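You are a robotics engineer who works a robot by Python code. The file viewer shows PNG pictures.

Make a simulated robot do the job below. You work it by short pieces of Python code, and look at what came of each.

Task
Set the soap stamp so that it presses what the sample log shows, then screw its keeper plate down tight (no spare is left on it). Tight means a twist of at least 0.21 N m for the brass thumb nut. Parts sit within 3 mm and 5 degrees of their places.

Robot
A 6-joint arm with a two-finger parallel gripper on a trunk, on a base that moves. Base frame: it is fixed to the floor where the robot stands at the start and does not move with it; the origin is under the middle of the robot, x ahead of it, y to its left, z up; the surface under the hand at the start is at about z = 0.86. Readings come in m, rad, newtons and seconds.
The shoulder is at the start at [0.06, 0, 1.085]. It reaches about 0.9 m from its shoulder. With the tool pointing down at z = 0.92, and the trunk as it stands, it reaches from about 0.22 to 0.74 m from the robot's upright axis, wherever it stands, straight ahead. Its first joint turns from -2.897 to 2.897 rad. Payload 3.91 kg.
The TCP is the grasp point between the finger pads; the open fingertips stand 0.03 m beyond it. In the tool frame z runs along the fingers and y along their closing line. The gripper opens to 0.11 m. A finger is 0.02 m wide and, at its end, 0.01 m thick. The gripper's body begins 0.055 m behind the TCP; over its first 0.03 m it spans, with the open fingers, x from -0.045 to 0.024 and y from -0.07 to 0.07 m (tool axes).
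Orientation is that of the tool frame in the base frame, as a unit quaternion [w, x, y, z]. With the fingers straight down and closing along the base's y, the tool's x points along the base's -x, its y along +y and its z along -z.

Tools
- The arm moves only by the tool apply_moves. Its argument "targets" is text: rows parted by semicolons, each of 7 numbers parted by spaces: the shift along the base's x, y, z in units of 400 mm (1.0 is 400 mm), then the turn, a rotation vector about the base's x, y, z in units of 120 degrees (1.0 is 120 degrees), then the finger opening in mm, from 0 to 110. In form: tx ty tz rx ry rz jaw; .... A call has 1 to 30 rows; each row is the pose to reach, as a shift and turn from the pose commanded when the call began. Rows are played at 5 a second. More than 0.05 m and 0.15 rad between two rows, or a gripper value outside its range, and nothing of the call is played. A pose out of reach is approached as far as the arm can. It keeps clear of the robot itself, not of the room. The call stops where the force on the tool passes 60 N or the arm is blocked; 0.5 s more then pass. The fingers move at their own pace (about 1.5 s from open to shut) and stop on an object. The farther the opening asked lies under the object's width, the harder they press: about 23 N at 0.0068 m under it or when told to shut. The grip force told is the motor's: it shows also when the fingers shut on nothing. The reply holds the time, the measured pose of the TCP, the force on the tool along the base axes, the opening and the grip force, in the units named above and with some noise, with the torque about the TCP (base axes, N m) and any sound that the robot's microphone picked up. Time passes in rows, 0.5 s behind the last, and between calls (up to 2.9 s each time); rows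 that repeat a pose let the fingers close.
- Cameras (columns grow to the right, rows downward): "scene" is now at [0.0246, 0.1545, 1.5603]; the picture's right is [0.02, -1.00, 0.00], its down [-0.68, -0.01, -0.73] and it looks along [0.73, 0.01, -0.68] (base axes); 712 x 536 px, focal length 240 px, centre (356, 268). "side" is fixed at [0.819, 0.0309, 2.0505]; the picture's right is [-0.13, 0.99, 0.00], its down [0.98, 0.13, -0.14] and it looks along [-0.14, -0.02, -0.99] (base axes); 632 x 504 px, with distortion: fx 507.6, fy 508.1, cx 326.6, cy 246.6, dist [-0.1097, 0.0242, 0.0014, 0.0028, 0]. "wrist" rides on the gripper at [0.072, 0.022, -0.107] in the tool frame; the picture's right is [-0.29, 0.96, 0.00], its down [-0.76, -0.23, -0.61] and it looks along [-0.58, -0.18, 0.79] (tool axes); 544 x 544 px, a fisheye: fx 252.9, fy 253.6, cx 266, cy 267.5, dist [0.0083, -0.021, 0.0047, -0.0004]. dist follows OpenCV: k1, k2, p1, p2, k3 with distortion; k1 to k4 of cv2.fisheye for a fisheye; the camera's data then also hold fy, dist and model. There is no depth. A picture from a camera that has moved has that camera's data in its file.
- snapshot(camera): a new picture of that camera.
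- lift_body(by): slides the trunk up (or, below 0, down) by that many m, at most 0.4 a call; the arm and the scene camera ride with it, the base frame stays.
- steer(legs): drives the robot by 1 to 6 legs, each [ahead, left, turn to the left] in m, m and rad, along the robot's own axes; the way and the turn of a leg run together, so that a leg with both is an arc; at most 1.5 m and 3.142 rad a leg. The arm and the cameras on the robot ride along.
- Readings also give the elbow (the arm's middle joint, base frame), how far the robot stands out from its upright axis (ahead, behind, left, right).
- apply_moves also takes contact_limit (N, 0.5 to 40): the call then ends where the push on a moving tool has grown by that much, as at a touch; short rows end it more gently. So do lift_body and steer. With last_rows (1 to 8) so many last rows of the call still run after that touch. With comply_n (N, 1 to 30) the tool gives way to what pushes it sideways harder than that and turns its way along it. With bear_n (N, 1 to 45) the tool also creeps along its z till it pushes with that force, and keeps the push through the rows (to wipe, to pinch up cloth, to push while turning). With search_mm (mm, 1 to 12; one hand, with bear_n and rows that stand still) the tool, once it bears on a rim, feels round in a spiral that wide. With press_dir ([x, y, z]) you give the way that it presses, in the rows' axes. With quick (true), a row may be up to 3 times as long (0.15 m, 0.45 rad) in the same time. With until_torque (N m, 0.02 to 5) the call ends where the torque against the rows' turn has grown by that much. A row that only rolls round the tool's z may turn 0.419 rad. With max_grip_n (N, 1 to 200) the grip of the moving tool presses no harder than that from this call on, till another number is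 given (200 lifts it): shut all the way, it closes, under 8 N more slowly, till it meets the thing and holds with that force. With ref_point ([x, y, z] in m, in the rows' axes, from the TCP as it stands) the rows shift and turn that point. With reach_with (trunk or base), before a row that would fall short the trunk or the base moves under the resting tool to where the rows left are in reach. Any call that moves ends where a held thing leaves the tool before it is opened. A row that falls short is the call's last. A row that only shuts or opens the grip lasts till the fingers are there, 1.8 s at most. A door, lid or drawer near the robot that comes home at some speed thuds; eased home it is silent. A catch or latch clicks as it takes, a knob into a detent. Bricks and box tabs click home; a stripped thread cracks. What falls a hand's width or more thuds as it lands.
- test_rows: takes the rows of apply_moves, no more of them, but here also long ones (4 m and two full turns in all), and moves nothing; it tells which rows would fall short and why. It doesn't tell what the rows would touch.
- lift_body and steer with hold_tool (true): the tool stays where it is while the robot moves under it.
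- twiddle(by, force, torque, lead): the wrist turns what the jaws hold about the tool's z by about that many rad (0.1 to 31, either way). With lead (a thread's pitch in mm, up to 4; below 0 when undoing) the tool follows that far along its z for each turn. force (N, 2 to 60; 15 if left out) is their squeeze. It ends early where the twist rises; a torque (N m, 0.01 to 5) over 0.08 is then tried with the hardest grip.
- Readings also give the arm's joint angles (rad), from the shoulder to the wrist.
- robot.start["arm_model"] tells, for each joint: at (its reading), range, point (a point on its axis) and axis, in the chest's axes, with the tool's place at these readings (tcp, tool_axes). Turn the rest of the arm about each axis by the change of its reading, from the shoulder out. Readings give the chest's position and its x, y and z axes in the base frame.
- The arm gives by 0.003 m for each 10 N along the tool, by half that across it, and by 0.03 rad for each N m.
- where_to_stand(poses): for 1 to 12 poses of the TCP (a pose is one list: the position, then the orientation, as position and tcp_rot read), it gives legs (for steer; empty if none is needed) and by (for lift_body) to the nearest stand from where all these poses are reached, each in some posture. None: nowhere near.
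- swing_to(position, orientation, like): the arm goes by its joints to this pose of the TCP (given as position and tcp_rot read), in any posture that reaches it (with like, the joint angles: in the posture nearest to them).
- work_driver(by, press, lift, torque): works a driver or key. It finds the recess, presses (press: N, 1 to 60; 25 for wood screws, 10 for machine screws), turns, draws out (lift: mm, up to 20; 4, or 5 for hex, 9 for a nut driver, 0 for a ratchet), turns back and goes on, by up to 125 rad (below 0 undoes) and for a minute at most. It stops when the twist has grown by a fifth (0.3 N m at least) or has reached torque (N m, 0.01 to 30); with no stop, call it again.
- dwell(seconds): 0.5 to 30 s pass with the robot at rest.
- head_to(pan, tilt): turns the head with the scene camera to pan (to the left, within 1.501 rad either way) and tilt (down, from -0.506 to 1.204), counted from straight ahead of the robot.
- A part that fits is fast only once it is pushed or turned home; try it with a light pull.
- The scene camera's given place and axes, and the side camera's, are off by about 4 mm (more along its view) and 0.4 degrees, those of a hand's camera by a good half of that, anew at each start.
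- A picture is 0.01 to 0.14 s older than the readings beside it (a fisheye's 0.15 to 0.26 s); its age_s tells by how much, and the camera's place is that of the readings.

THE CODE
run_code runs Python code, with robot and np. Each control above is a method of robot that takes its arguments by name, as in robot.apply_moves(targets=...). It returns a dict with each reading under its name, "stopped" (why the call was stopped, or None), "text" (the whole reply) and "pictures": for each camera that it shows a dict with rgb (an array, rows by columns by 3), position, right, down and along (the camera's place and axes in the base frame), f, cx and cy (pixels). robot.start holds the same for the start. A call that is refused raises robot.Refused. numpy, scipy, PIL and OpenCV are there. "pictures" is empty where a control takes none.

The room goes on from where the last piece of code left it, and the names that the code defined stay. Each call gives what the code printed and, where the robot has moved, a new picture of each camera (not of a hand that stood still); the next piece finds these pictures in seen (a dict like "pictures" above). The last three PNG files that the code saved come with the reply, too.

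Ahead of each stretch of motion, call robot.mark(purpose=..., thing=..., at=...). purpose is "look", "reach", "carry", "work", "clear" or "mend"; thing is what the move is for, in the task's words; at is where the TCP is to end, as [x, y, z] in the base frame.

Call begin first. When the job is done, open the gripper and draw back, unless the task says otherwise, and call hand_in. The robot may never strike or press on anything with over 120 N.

Request:
begin()

```text
The code runs in /workdir/runs/start0.
time_s: 0.0
position: [0.4421, -0.1605, 1.1286]
tcp_rot: [0.0, 0.0, 1.0, 0.0]
wrist_force: [-0.6, -0.1, -0.3]
ft_torque: [0.01, 0.01, -0.01]
gripper_width: 0.1098
finger_force: 0.0
joint angles: [0.401, 0.34, 0.0, 1.456, 0.0, 1.346, -0.401]
elbow: [0.1475, -0.0363, 1.4405]
trunk travel left (down, up): [-0.525, 0.065]
robot x, y, heading: [0.0041, -0.0017, 0.0]
stands out: [0.492, 0.296, 0.296, 0.296]
chest position: [0.0006, -0.0001, 1.0854]
chest axes: [[1.0, 0.0, -0.0005], [0.0, 1.0, -0.0001], [0.0005, 0.0001, 1.0]]
head pan, tilt: [0.017, 0.75]
at 0 s; pictures: scene, wrist, side
```

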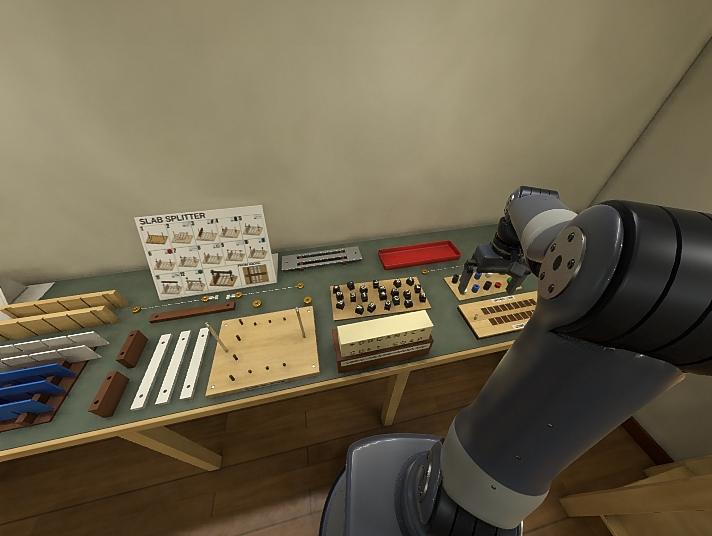

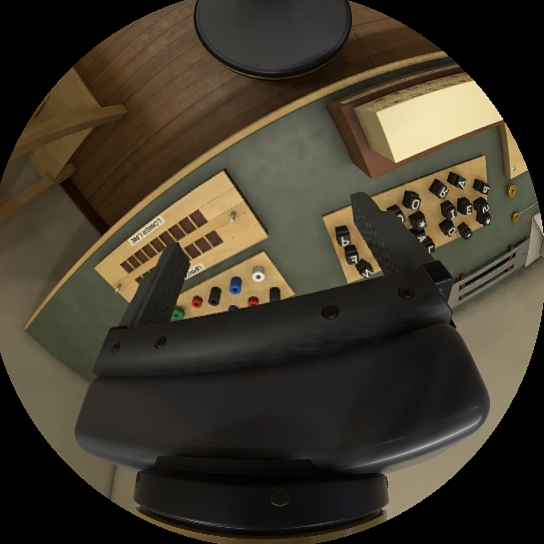

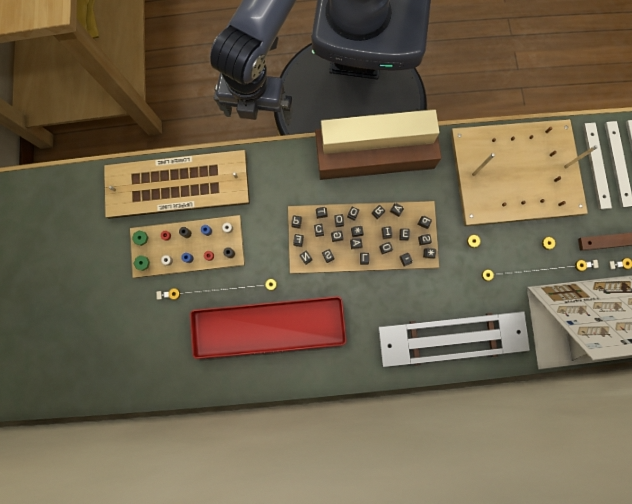

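```python
from PIL import Image
import cv2, json
print(robot.start.keys())
print(robot.start['text'])
print(robot.start['arm_model'])
P=robot.start['pictures']
for k,v in P.items():
    print(k,{a:(b if a!='rgb' else b.shape) for a,b in v.items()})
def crop(p,box,s,name):
    im=Image.fromarray(p['rgb']).crop(box)
    im=im.resize((int(im.width*s),int(im.height*s)),Image.LANCZOS); im.save(name)
crop(P['scene'],(310,230,560,390),5,'a.png')
crop(P['side'],(90,90,450,370),4,'b.png')
crop(P['wrist'],(80,50,544,350),3,'c.png')
```

```text
dict_keys(['stopped', 'text', 'time_s', 'position', 'tcp_rot', 'wrist_force', 'ft_torque', 'gripper_width', 'finger_force', 'joint angles', 'elbow', 'trunk travel left (down, up)', 'robot x, y, heading', 'stands out', 'chest position', 'chest axes', 'head pan, tilt', 'pictures', 'arm_model'])
time_s: 0.0
position: [0.4421, -0.1605, 1.1286]
tcp_rot: [0.0, 0.0, 1.0, 0.0]
wrist_force: [-0.6, -0.1, -0.3]
ft_torque: [0.01, 0.01, -0.01]
gripper_width: 0.1098
finger_force: 0.0
joint angles: [0.401, 0.34, 0.0, 1.456, 0.0, 1.346, -0.401]
elbow: [0.1475, -0.0363, 1.4405]
trunk travel left (down, up): [-0.525, 0.065]
robot x, y, heading: [0.0041, -0.0017, 0.0]
stands out: [0.492, 0.296, 0.296, 0.296]
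chest position: [0.0006, -0.0001, 1.0854]
chest axes: [[1.0, 0.0, -0.0005], [0.0, 1.0, -0.0001], [0.0005, 0.0001, 1.0]]
head pan, tilt: [0.017, 0.75]
{'at': [0.40143, 0.33982, 0.0, 1.45578, 0.0, 1.346, -0.40143], 'range': [[-2.86234, 2.86234], [-1.46608, 2.05949], [0.0, 0.0], [0.03491, 2.6529], [-2.86234, 2.86234], [-2.00713, 2.00713], [-3.00197, 3.00197]], 'point': [[0.0596, -0.0001, -0.1654], [0.0595, -0.0001, 0.0002], [0.0929, -0.0144, 0.1032], [0.145, -0.0366, 0.3534], [0.2353, -0.0749, 0.3002], [0.4404, -0.1619, 0.2494], [0.4404, -0.1619, 0.1794]], 'axis': [[0.0005, 0.0001, -1.0], [0.3908, 0.9205, 0.0003], [0.0, 0.0, 0.0], [0.3908, 0.9205, 0.0003], [0.8974, -0.3809, -0.2225], [0.3908, 0.9205, 0.0003], [0.0005, 0.0001, -1.0]], 'slides': [False, False, False, False, False, False, False], 'tcp': [0.4405, -0.1619, 0.0444], 'tool_axes': [[-1.0, 0.0, -0.0005], [0.0, 1.0, 0.0001], [0.0005, 0.0001, -1.0]]}
scene {'position': array([0.0246, 0.1545, 1.5603]), 'right': array([ 1.760e-02, -9.998e-01,  1.000e-04]), 'down': array([-0.682 , -0.0121, -0.7312]), 'along': array([ 0.7311,  0.0128, -0.6821]), 'f': 240.5, 'cx': 356.0, 'cy': 268.0, 'age_s': 0.044, 'rgb': (536, 712, 3)}
wrist {'position': array([ 0.3699, -0.1389,  1.2354]), 'right': array([ 0.2911,  0.9567, -0.0014]), 'down': array([ 0.7595, -0.2302,  0.6084]), 'along': array([ 0.5817, -0.1782, -0.7937]), 'f': 252.9, 'cx': 266.0, 'cy': 267.5, 'fy': 253.6, 'dist': array([ 0.0083, -0.021 ,  0.0047, -0.0004]), 'model': 'fisheye', 'age_s': 0.172, 'rgb': (544, 544, 3)}
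side {'position': array([0.819 , 0.0309, 2.0505]), 'right': array([-0.1339,  0.991 ,  0.    ]), 'down': array([ 0.9807,  0.1325, -0.1437]), 'along': array([-0.1424, -0.0192, -0.9896]), 'f': 507.6, 'cx': 326.6, 'cy': 246.6, 'fy': 508.1, 'dist': array([-0.1097,  0.0242,  0.0014,  0.0028,  0.    ]), 'model': 'radial', 'age_s': 0.04, 'rgb': (504, 632, 3)}
at 0 s; pictures: a.png, b.png, c.png
```

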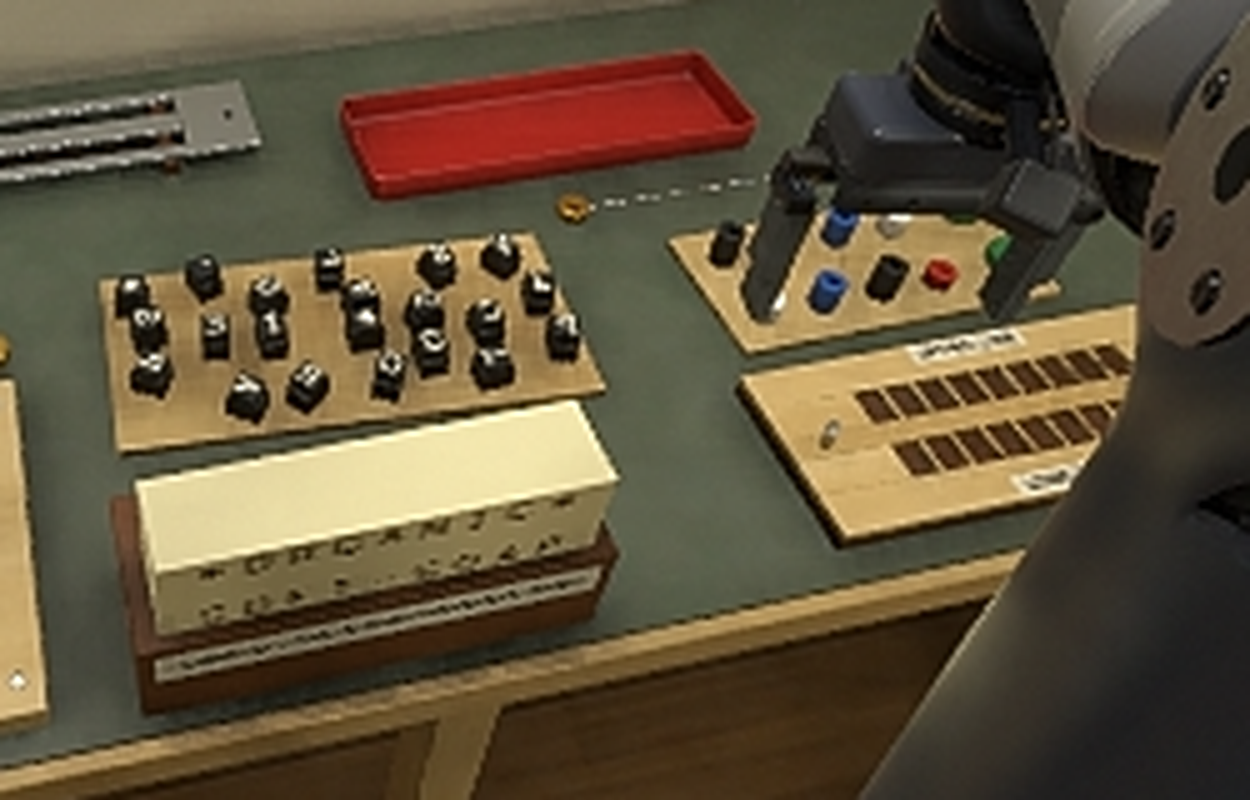

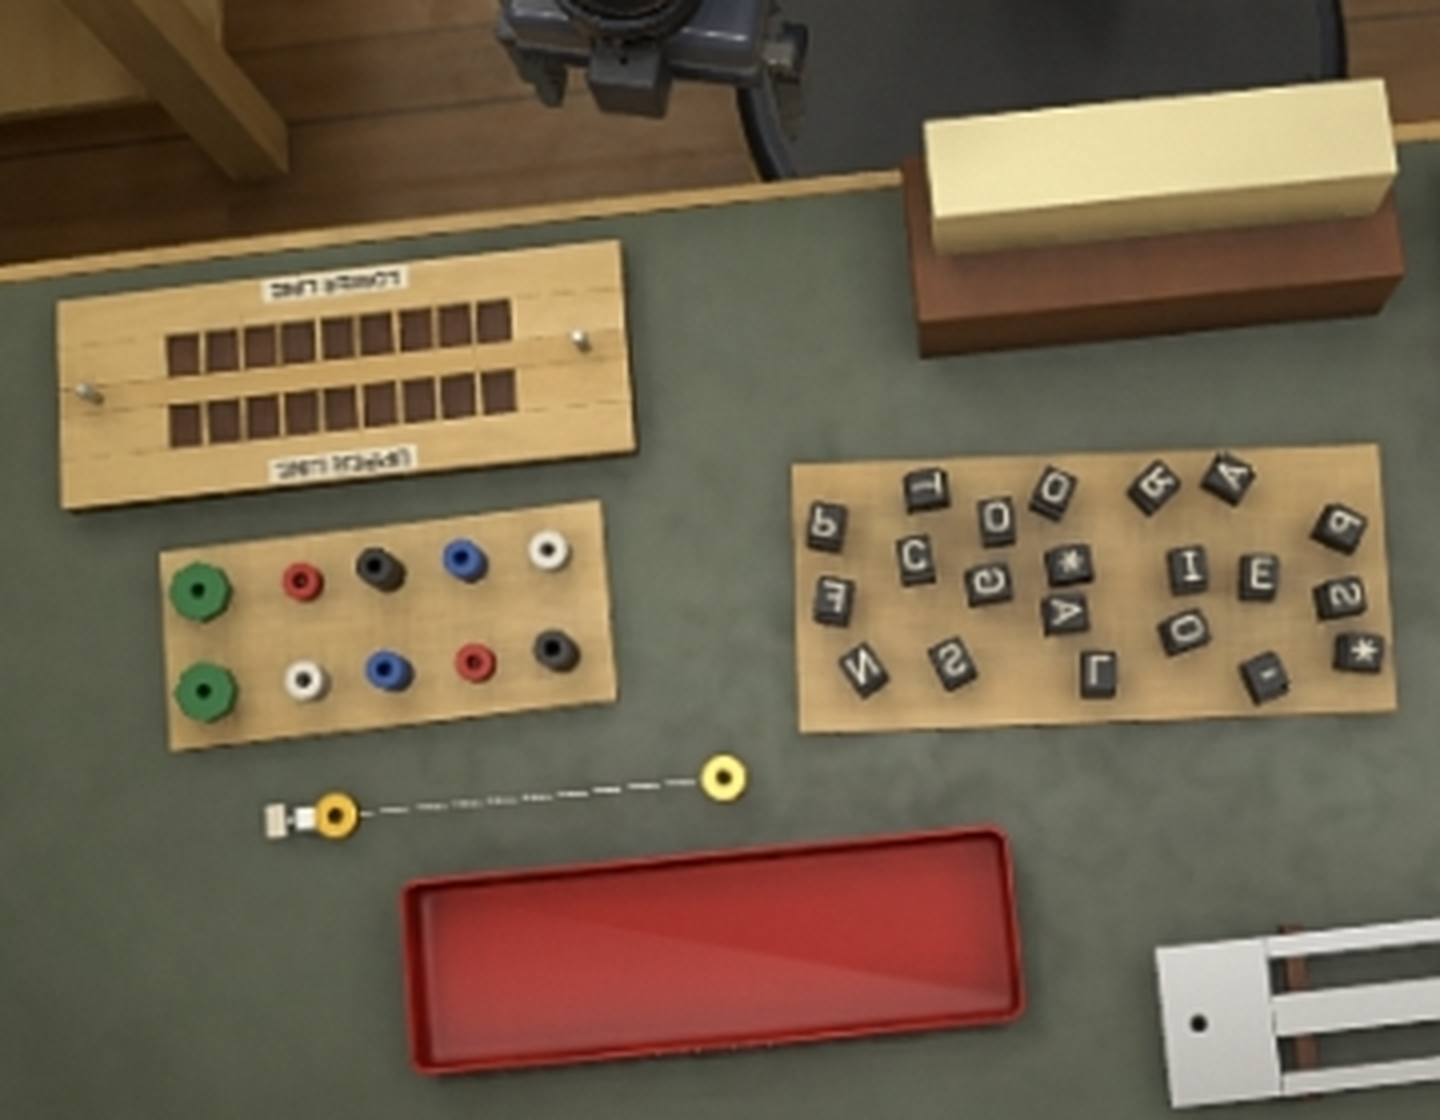

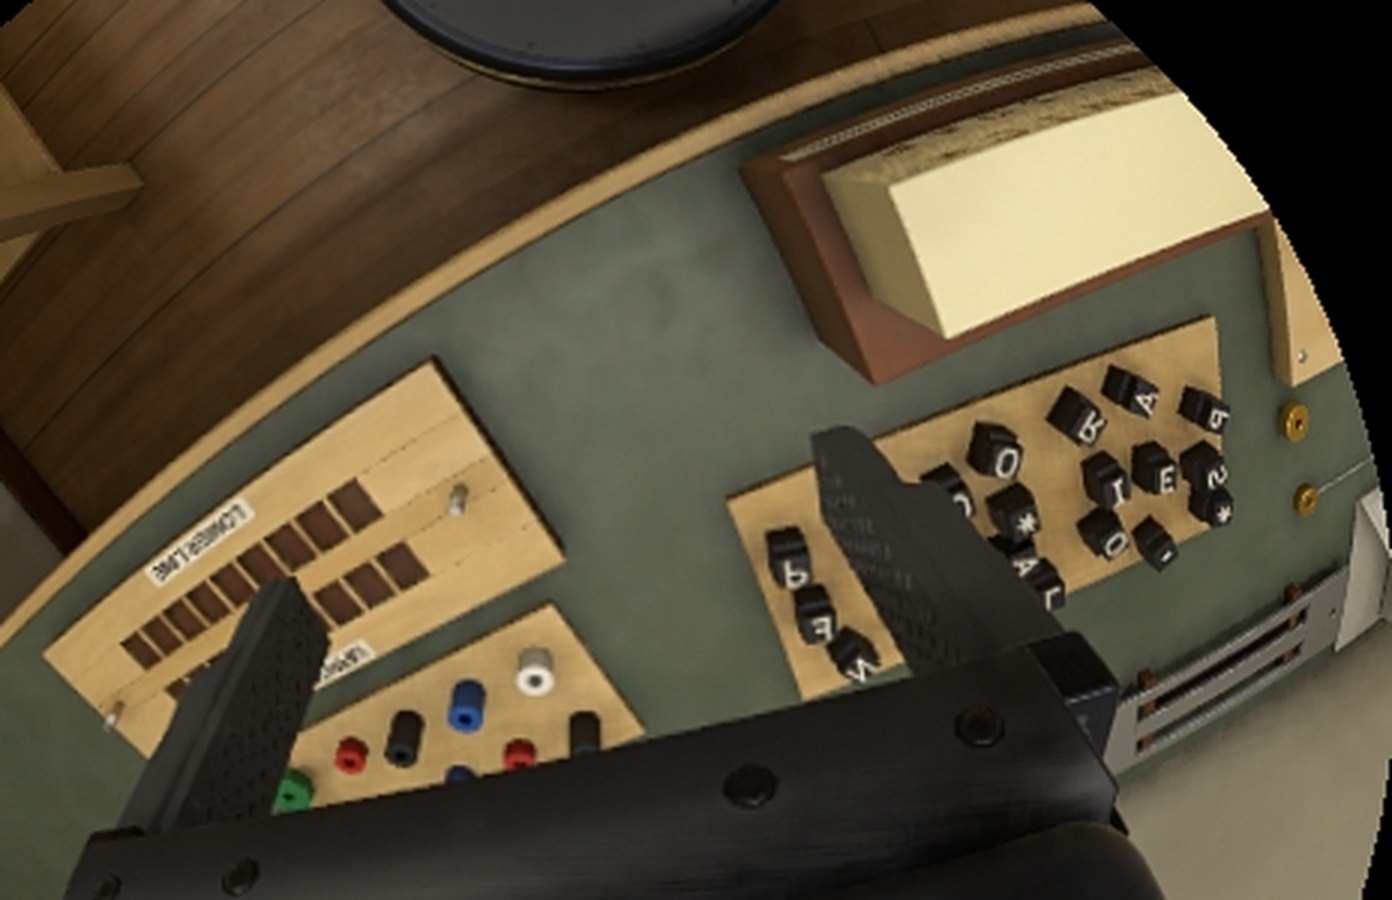

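```python
def avg(cam,n=12):
    acc=None
    for i in range(n):
        r=robot.snapshot(camera=cam); p=r['pictures'][cam]
        acc=p['rgb'].astype(float) if acc is None else acc+p['rgb']
    q=dict(p); q['rgb']=np.clip(acc/n+.5,0,255).astype(np.uint8); q['flt']=acc/n
    return q
sc0=avg('scene',8); sd0=avg('side',8); wr0=avg('wrist',4)
print(robot.snapshot(camera='scene')['text'])
crop(sc0,(325,300,445,380),12,'a.png')
crop(sd0,(350,100,632,390),5,'b.png')
crop(sc0,(120,190,370,400),6,'c.png')
```

```text
taken
at 0 s; pictures: a.png, b.png, c.png
```

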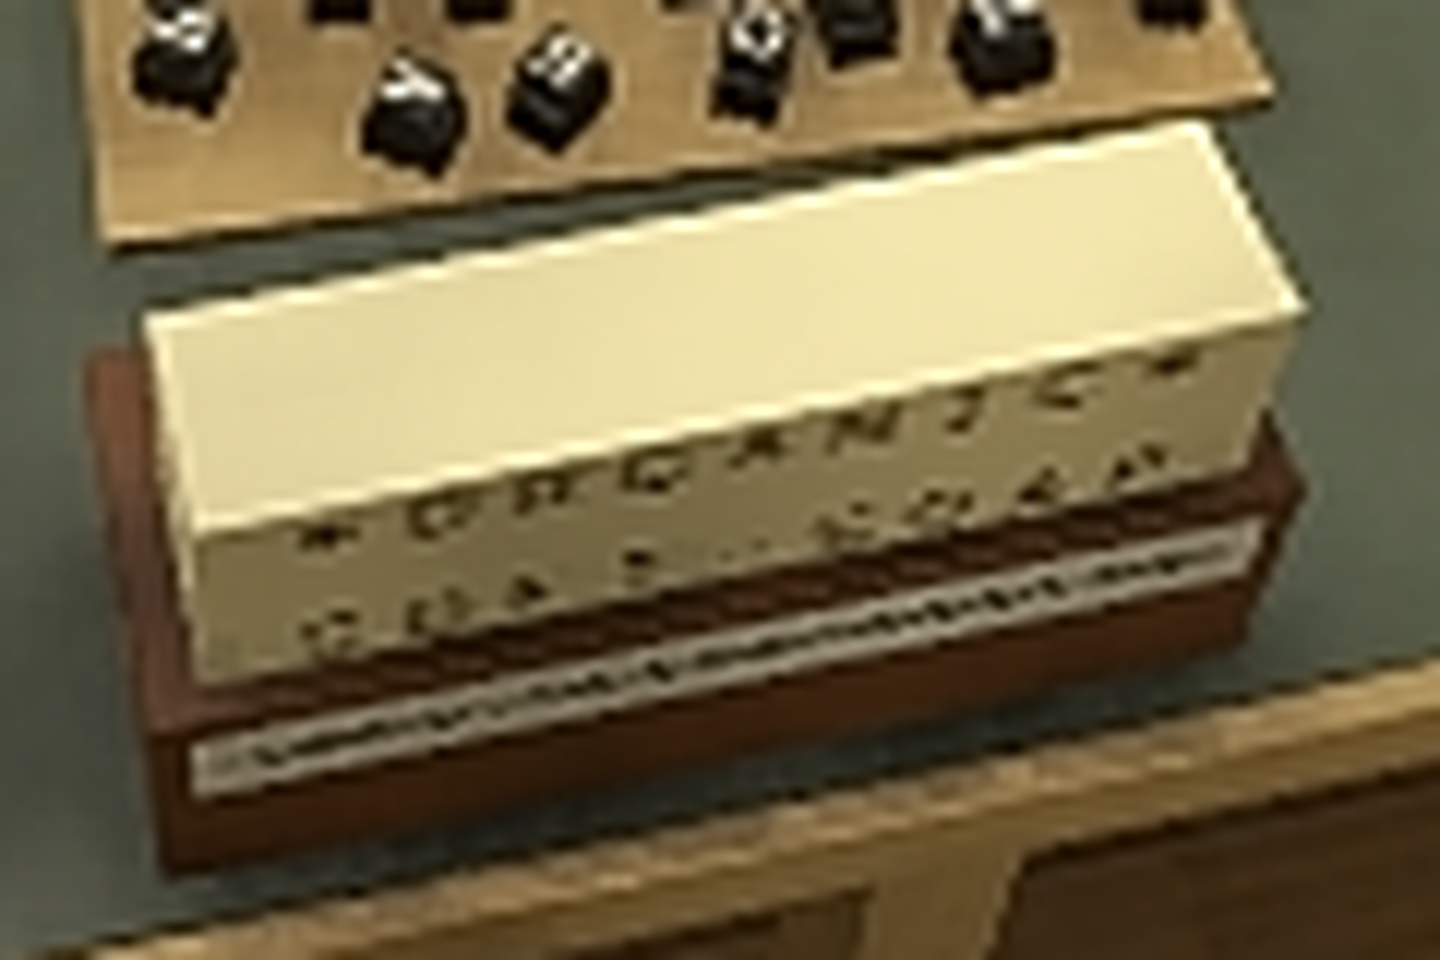

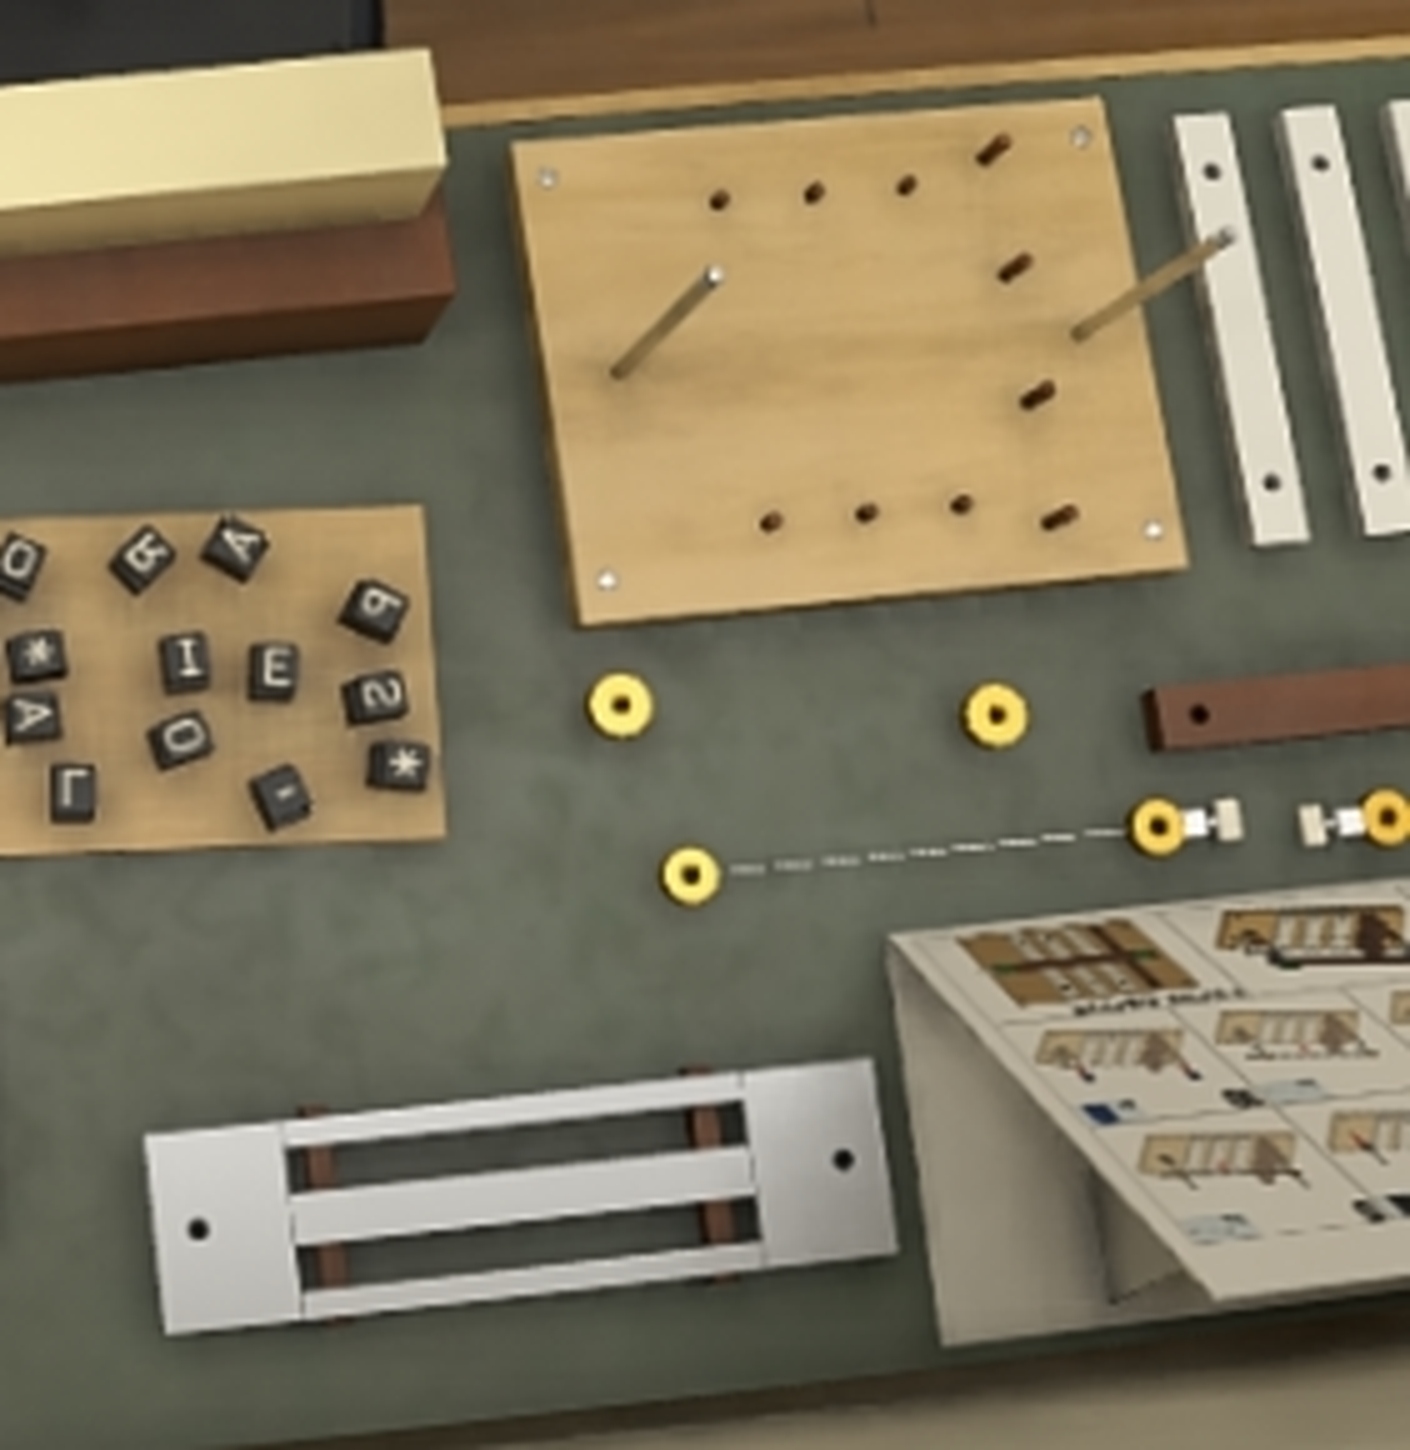

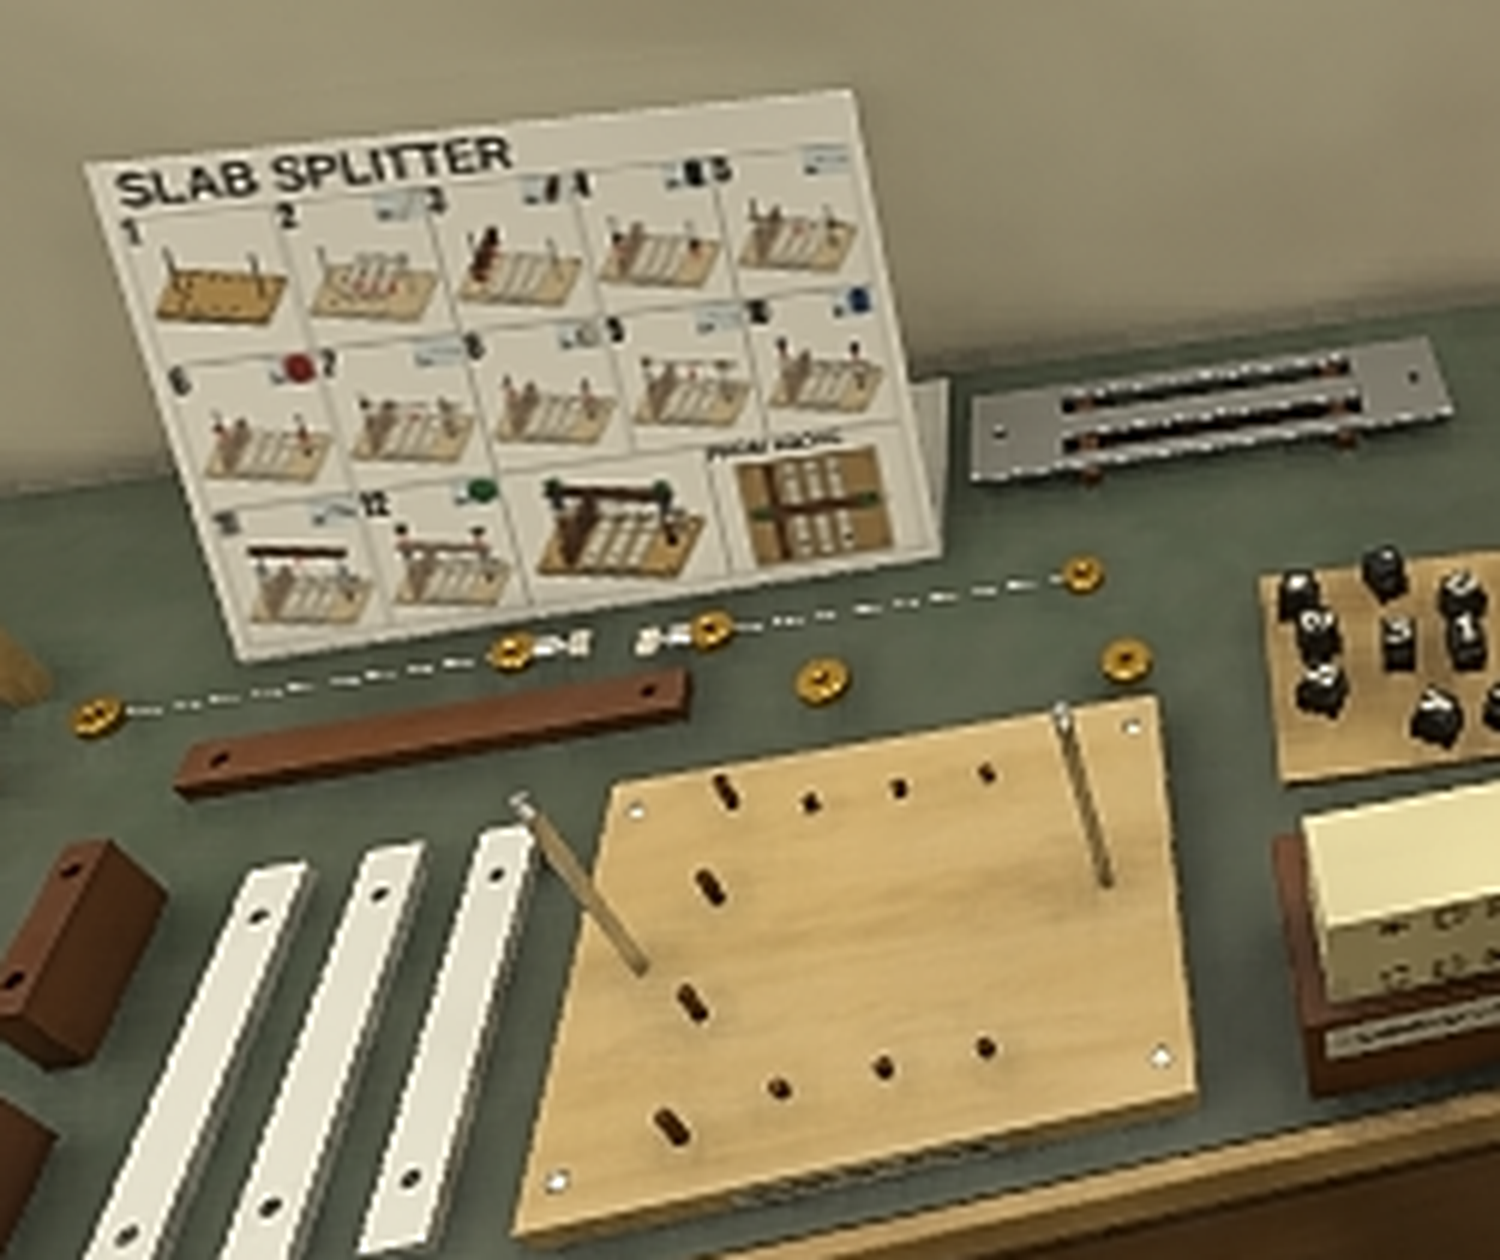

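```python
from scipy.spatial.transform import Rotation as Rot
from scipy.optimize import least_squares
def Rcam(p):
    M=np.stack([p['right'],p['down'],p['along']],1).astype(float)
    U,S,Vt=np.linalg.svd(M); return U@Vt
def Kcam(p): return np.array([[p['f'],0,p['cx']],[0,p.get('fy',p['f']),p['cy']],[0,0,1.]])
def proj(p,X):
    X=np.atleast_2d(np.asarray(X,float)); c=(X-p['position'])@Rcam(p)
    m=p.get('model'); fx=p['f']; fy=p.get('fy',fx)
    if m=='fisheye':
        r=np.hypot(c[:,0],c[:,1])+1e-12; th=np.arctan2(r,c[:,2]); k=p['dist']
        td=th*(1+k[0]*th**2+k[1]*th**4+k[2]*th**6+k[3]*th**8)
        x=c[:,0]/r*td; y=c[:,1]/r*td
    else:
        x=c[:,0]/c[:,2]; y=c[:,1]/c[:,2]
        if m=='radial':
            k1,k2,p1,p2,k3=p['dist']; r2=x*x+y*y; d=1+k1*r2+k2*r2**2+k3*r2**3
            x,y=x*d+2*p1*x*y+p2*(r2+2*x*x), y*d+p1*(r2+2*y*y)+2*p2*x*y
    return np.stack([fx*x+p['cx'],fy*y+p['cy']],1)
def ray(p,uv):
    uv=np.atleast_2d(np.asarray(uv,float)); m=p.get('model'); fx=p['f']; fy=p.get('fy',fx)
    x=(uv[:,0]-p['cx'])/fx; y=(uv[:,1]-p['cy'])/fy
    if m=='fisheye':
        td=np.hypot(x,y)+1e-12; th=td.copy(); k=p['dist']
        for i in range(20): th=td/(1+k[0]*th**2+k[1]*th**4+k[2]*th**6+k[3]*th**8)
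        c=np.stack([x/td*np.sin(th),y/td*np.sin(th),np.cos(th)],1)
    else:
        if m=='radial':
            k1,k2,p1,p2,k3=p['dist']; x0,y0=x.copy(),y.copy()
            for i in range(30):
                r2=x*x+y*y; d=1+k1*r2+k2*r2**2+k3*r2**3
                x,y=(x0-2*p1*x*y-p2*(r2+2*x*x))/d,(y0-p1*(r2+2*y*y)-2*p2*x*y)/d
        c=np.stack([x,y,np.ones_like(x)],1); c/=np.linalg.norm(c,axis=1)[:,None]
    return c@Rcam(p).T
def onz(p,uv,z):
    d=ray(p,uv); t=(z-p['position'][2])/d[:,2]; return p['position']+d*t[:,None]
def tri(obs):
    A=np.zeros((3,3)); b=np.zeros(3)
    for p,uv in obs:
        d=ray(p,uv)[0]; M=np.eye(3)-np.outer(d,d); A+=M; b+=M@p['position']
    X=np.linalg.solve(A,b); return X,[np.round(proj(p,X)[0]-uv,1) for p,uv in obs]
np.set_printoptions(precision=4,suppress=True,linewidth=150)
def S(u,v): return np.array([90+(u+.5)/4-.5,90+(v+.5)/4-.5])
def C(u,v): return np.array([310+(u+.5)/5-.5,230+(v+.5)/5-.5])
def W(u,v): return np.array([80+(u+.5)/3-.5,50+(v+.5)/3-.5])
pts={'stamp far left':[(sd0,S(636,450)),(sc0,C(742,380)),(wr0,W(565,557))],
'stamp near left':[(sd0,S(620,240)),(sc0,C(843,540)),(wr0,W(433,358))],
'stamp near right':[(sd0,S(56,301)),(wr0,W(44,655))],
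'stud L top':[(sd0,S(579,338)),(sc0,C(832,425)),(wr0,W(457,508))],
'mat near right':[(sd0,S(792,465)),(sc0,C(605,388)),(wr0,W(727,498))],
'mat near left':[(sd0,S(1378,445)),(sc0,C(120,450)),(wr0,W(1213,317))],
'mat far right':[(sd0,S(801,732)),(sc0,C(532,234)),(wr0,W(803,700))],
'log top near right':[(sd0,S(924,122)),(sc0,C(620,478)),(wr0,W(890,186))],
'log top far right':[(sd0,S(934,217)),(sc0,C(577,400)),(wr0,W(948,338))],
'log top near left':[(sd0,S(1383,80)),(sc0,C(156,571))],
'stand near right':[(sd0,S(901,160)),(sc0,C(620,553)),(wr0,W(785,172))],
'A tile':[(sd0,S(1232,473)),(sc0,C(243,388)),(wr0,W(1146,402))],
'P tile':[(sd0,S(824,522)),(sc0,C(566,323)),(wr0,W(795,574))],
'nut1':[(sd0,np.array([350+621/5-.4,100+705/5-.4])),(sc0,np.array([120+1127/6-.42,190+658/6-.42])),(wr0,W(1298,424))],
'nut2':[(sd0,np.array([350+997/5-.4,100+714/5-.4])),(sc0,np.array([120+821/6-.42,190+678/6-.42]))],
'keeper hole R':[(sd0,np.array([350+198/5-.4,100+1228/5-.4])),(sc0,np.array([120+1413/6-.42,190+376/6-.42]))],
'keeper hole L':[(sd0,np.array([350+843/5-.4,100+1159/5-.4])),(sc0,np.array([120+999/6-.42,190+431/6-.42]))],
}
for k,o in pts.items(): print(k,*tri(o))
def ortho(p,x0,x1,y0,y1,z,res=0.0005,name=None,grid=0.05):
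    xs=np.arange(x1,x0,-res); ys=np.arange(y1,y0,-res)
    Y,X=np.meshgrid(ys,xs); Q=np.stack([X.ravel(),Y.ravel(),np.full(X.size,z)],1)
    uv=proj(p,Q).reshape(X.shape+(2,)).astype(np.float32)
    im=cv2.remap(p['rgb'],uv[...,0],uv[...,1],cv2.INTER_CUBIC)
    if grid:
        for x in np.arange(np.ceil(x0/grid)*grid,x1,grid):
            r=int(round((x1-x)/res)); cv2.line(im,(0,r),(12,r),(0,255,255),1); cv2.putText(im,'%.3f'%x,(14,r+4),0,.4,(0,255,255),1)
        for y in np.arange(np.ceil(y0/grid)*grid,y1,grid):
            c=int(round((y1-y)/res)); cv2.line(im,(c,0),(c,12),(0,255,255),1); cv2.putText(im,'%.3f'%y,(c-20,26),0,.4,(0,255,255),1)
    if name: Image.fromarray(im).save(name)
    return im
ortho(sd0,0.3,1.1,-0.6,0.75,0.865,0.001,'a.png',0.1)
ortho(sd0,0.53,0.75,-0.1,0.33,0.885,0.0003,'b.png')
crop(sc0,(0,330,560,536),2.5,'c.png')
```

```text
stamp far left [ 0.5681 -0.1954  0.8779] [array([-2.2, -0.8]), array([-1.3, -0.5]), array([ 0.6, -1.1])]
stamp near left [ 0.4416 -0.2242  0.8775] [array([-1.4, -0.2]), array([-1. , -0.7]), array([ 0.1, -1.8])]
stamp near right [ 0.5242 -0.5594  0.8854] [array([-0., -0.]), array([0., 0.])]
stud L top [ 0.5117 -0.2334  0.9028] [array([-1.6, -0.5]), array([-0.8, -0.5]), array([ 0.8, -1.5])]
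mat near right [ 0.564  -0.1015  0.8688] [array([-1.7, -0.3]), array([-0.6,  0.1]), array([ 1.3, -0.3])]
mat near left [0.5069 0.2431 0.866 ] [array([-2.4,  0.8]), array([-0.9,  0.1]), array([ 1.2, -0.8])]
mat far right [ 0.7214 -0.0747  0.8684] [array([-2.4, -0.3]), array([-0.7, -0.2]), array([ 1.4, -0.9])]
log top near right [ 0.3965 -0.0439  1.0078] [array([-2.1, -0. ]), array([-1.3, -0.4]), array([ 0.9, -2.1])]
log top far right [ 0.449  -0.0311  1.0072] [array([-2. , -0.1]), array([-1.3, -0.4]), array([ 0.7, -1.9])]
log top near left [0.3369 0.2019 1.0079] [array([-1.7, -0.3]), array([-1.5, -0.2])]
stand near right [ 0.3931 -0.0581  0.9388] [array([-1.7, -0.1]), array([-1.3, -0.6]), array([ 0. , -1.8])]
A tile [0.5424 0.157  0.8933] [array([-1.6,  0.9]), array([-0.3, -0.4]), array([ 1., -2.])]
P tile [ 0.6016 -0.0754  0.8972] [array([-1.9, -0.1]), array([-0.6, -0.2]), array([ 1.3, -1.2])]
nut1 [0.5908 0.3463 0.8723] [array([-2.1,  0.7]), array([-0.8, -0.1]), array([ 0.7, -0.7])]
nut2 [0.5693 0.5279 0.8759] [array([-1.5,  0.1]), array([-1. , -0.2])]
keeper hole R [0.8556 0.1762 0.8814] [array([-1.3, -0.3]), array([-0.7, -0.1])]
keeper hole L [0.7874 0.4686 0.8829] [array([-1.3, -0.1]), array([-0.7, -0.2])]
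at 0 s; pictures: a.png, b.png, c.png
```

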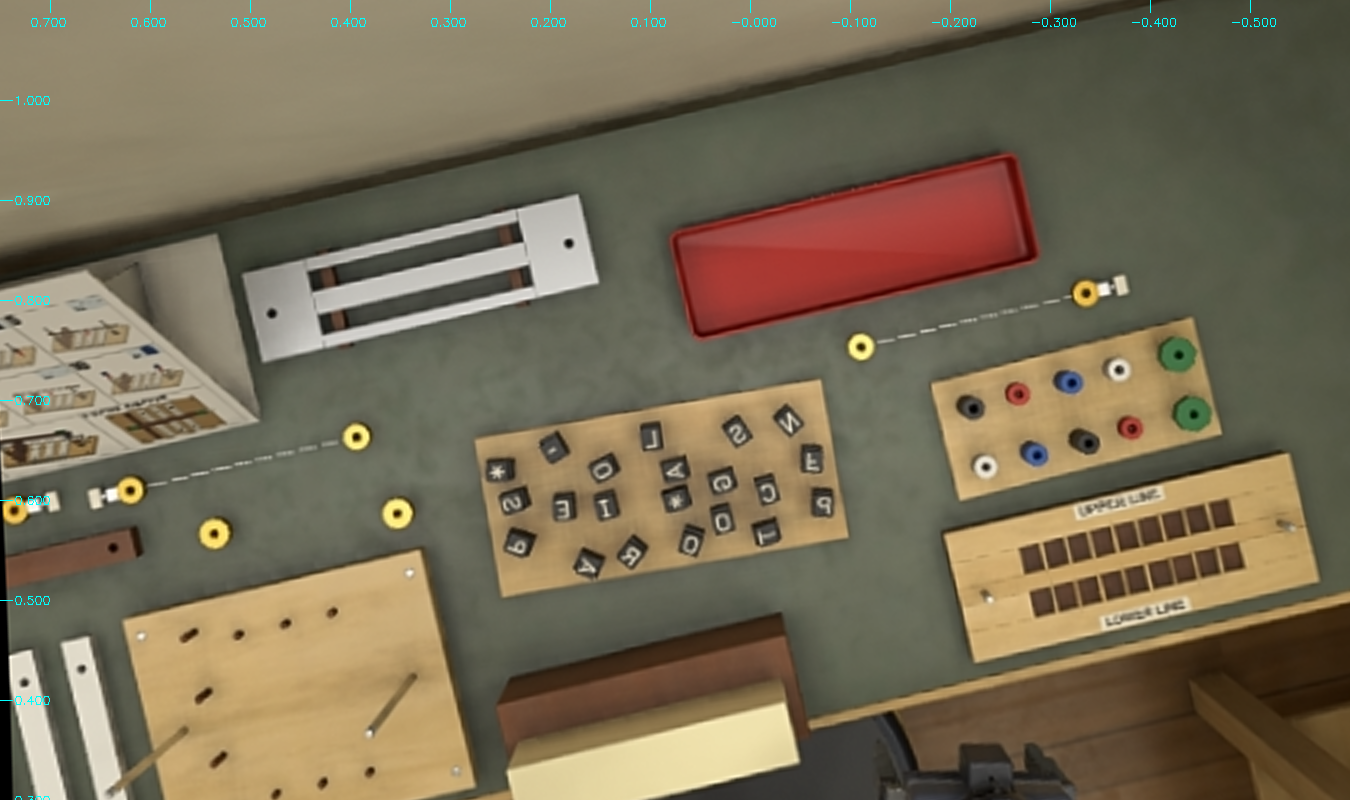

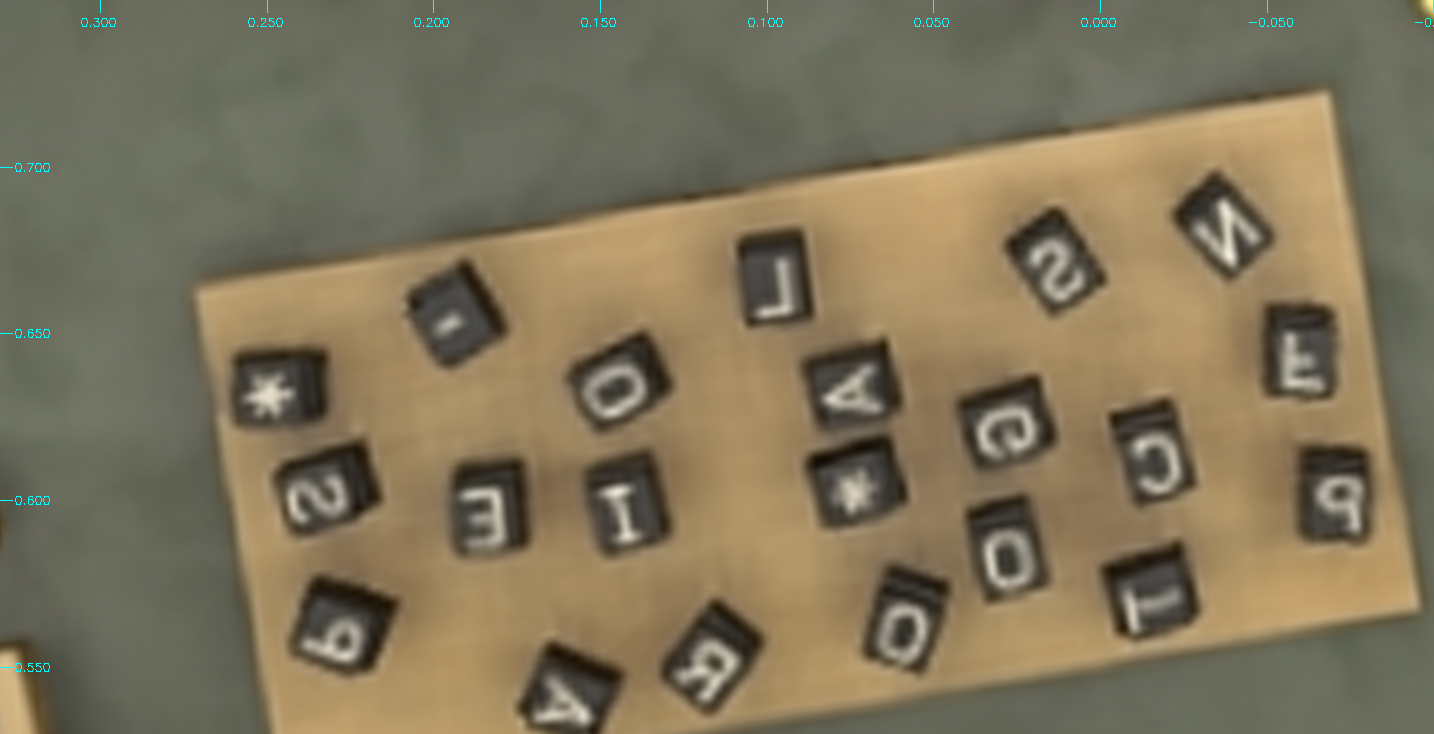

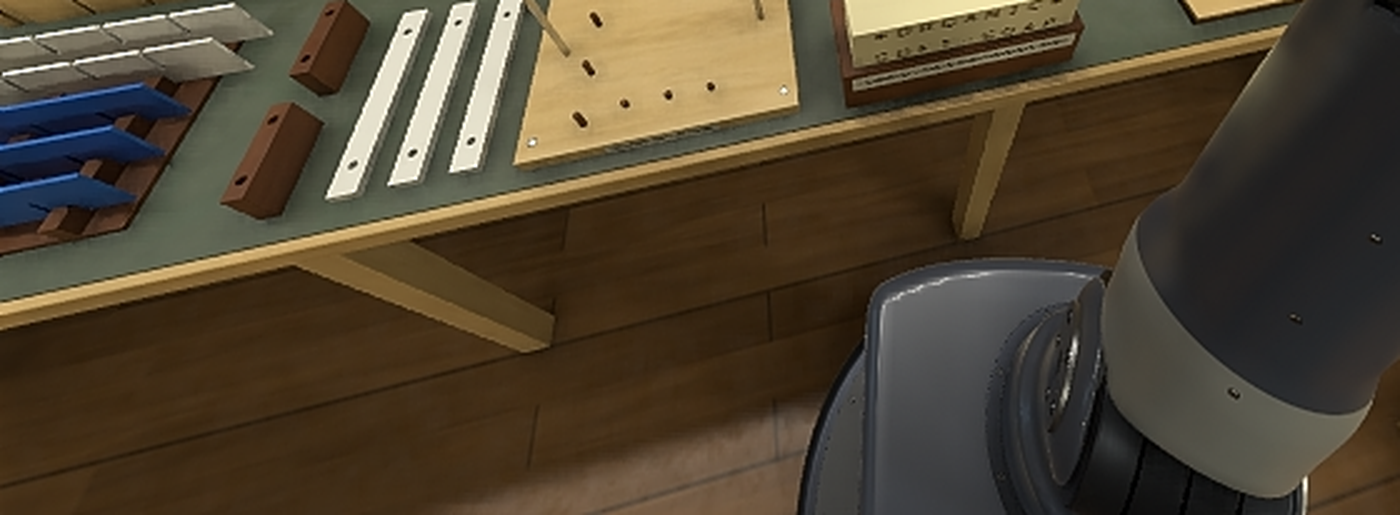

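```python
robot.mark(purpose="look",thing="sample log",at=[0.4421,-0.1605,1.1286])
r=robot.head_to(pan=0.1,tilt=0.3); print(r['text'])
sc1=avg('scene',10)
def facerect(p,O,ux,uy,w,h,res,name=None):
    s=np.arange(0,w,res); t=np.arange(0,h,res); Sg,T=np.meshgrid(s,t)
    Q=O+Sg.ravel()[:,None]*ux+T.ravel()[:,None]*uy
    uv=proj(p,Q).reshape(Sg.shape+(2,)).astype(np.float32)
    im=cv2.remap(p['rgb'],uv[...,0],uv[...,1],cv2.INTER_CUBIC)
    if name: Image.fromarray(im).save(name)
    return im
A_=np.array([0.3369,0.2019,1.0079]); B_=np.array([0.3965,-0.0439,1.0078]); ux=(B_-A_)/np.linalg.norm(B_-A_)
i1=facerect(sc1,A_-ux*0.03+[0,0,0.02],ux,np.array([0,0,-1.]),0.32,0.19,0.00025,'a.png')
i0=facerect(sc0,A_-ux*0.03+[0,0,0.02],ux,np.array([0,0,-1.]),0.32,0.19,0.00025,'b.png')
```

```text
time_s: 1.3
position: [0.4421, -0.1605, 1.1286]
tcp_rot: [0.0, 0.0, 1.0, 0.0]
wrist_force: [0.3, 0.6, 0.3]
ft_torque: [0.01, 0.0, 0.02]
gripper_width: 0.1098
finger_force: 0.0
joint angles: [0.401, 0.34, 0.0, 1.456, 0.0, 1.346, -0.401]
elbow: [0.1475, -0.0363, 1.4405]
trunk travel left (down, up): [-0.525, 0.065]
robot x, y, heading: [0.0041, -0.0017, 0.0]
stands out: [0.492, 0.296, 0.296, 0.296]
chest position: [0.0006, -0.0001, 1.0854]
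chest axes: [[1.0, 0.0, -0.0005], [0.0, 1.0, -0.0001], [0.0005, 0.0001, 1.0]]
head pan, tilt: [0.101, 0.3]
at 1 s; pictures: scene, wrist, side, a.png, b.png
```

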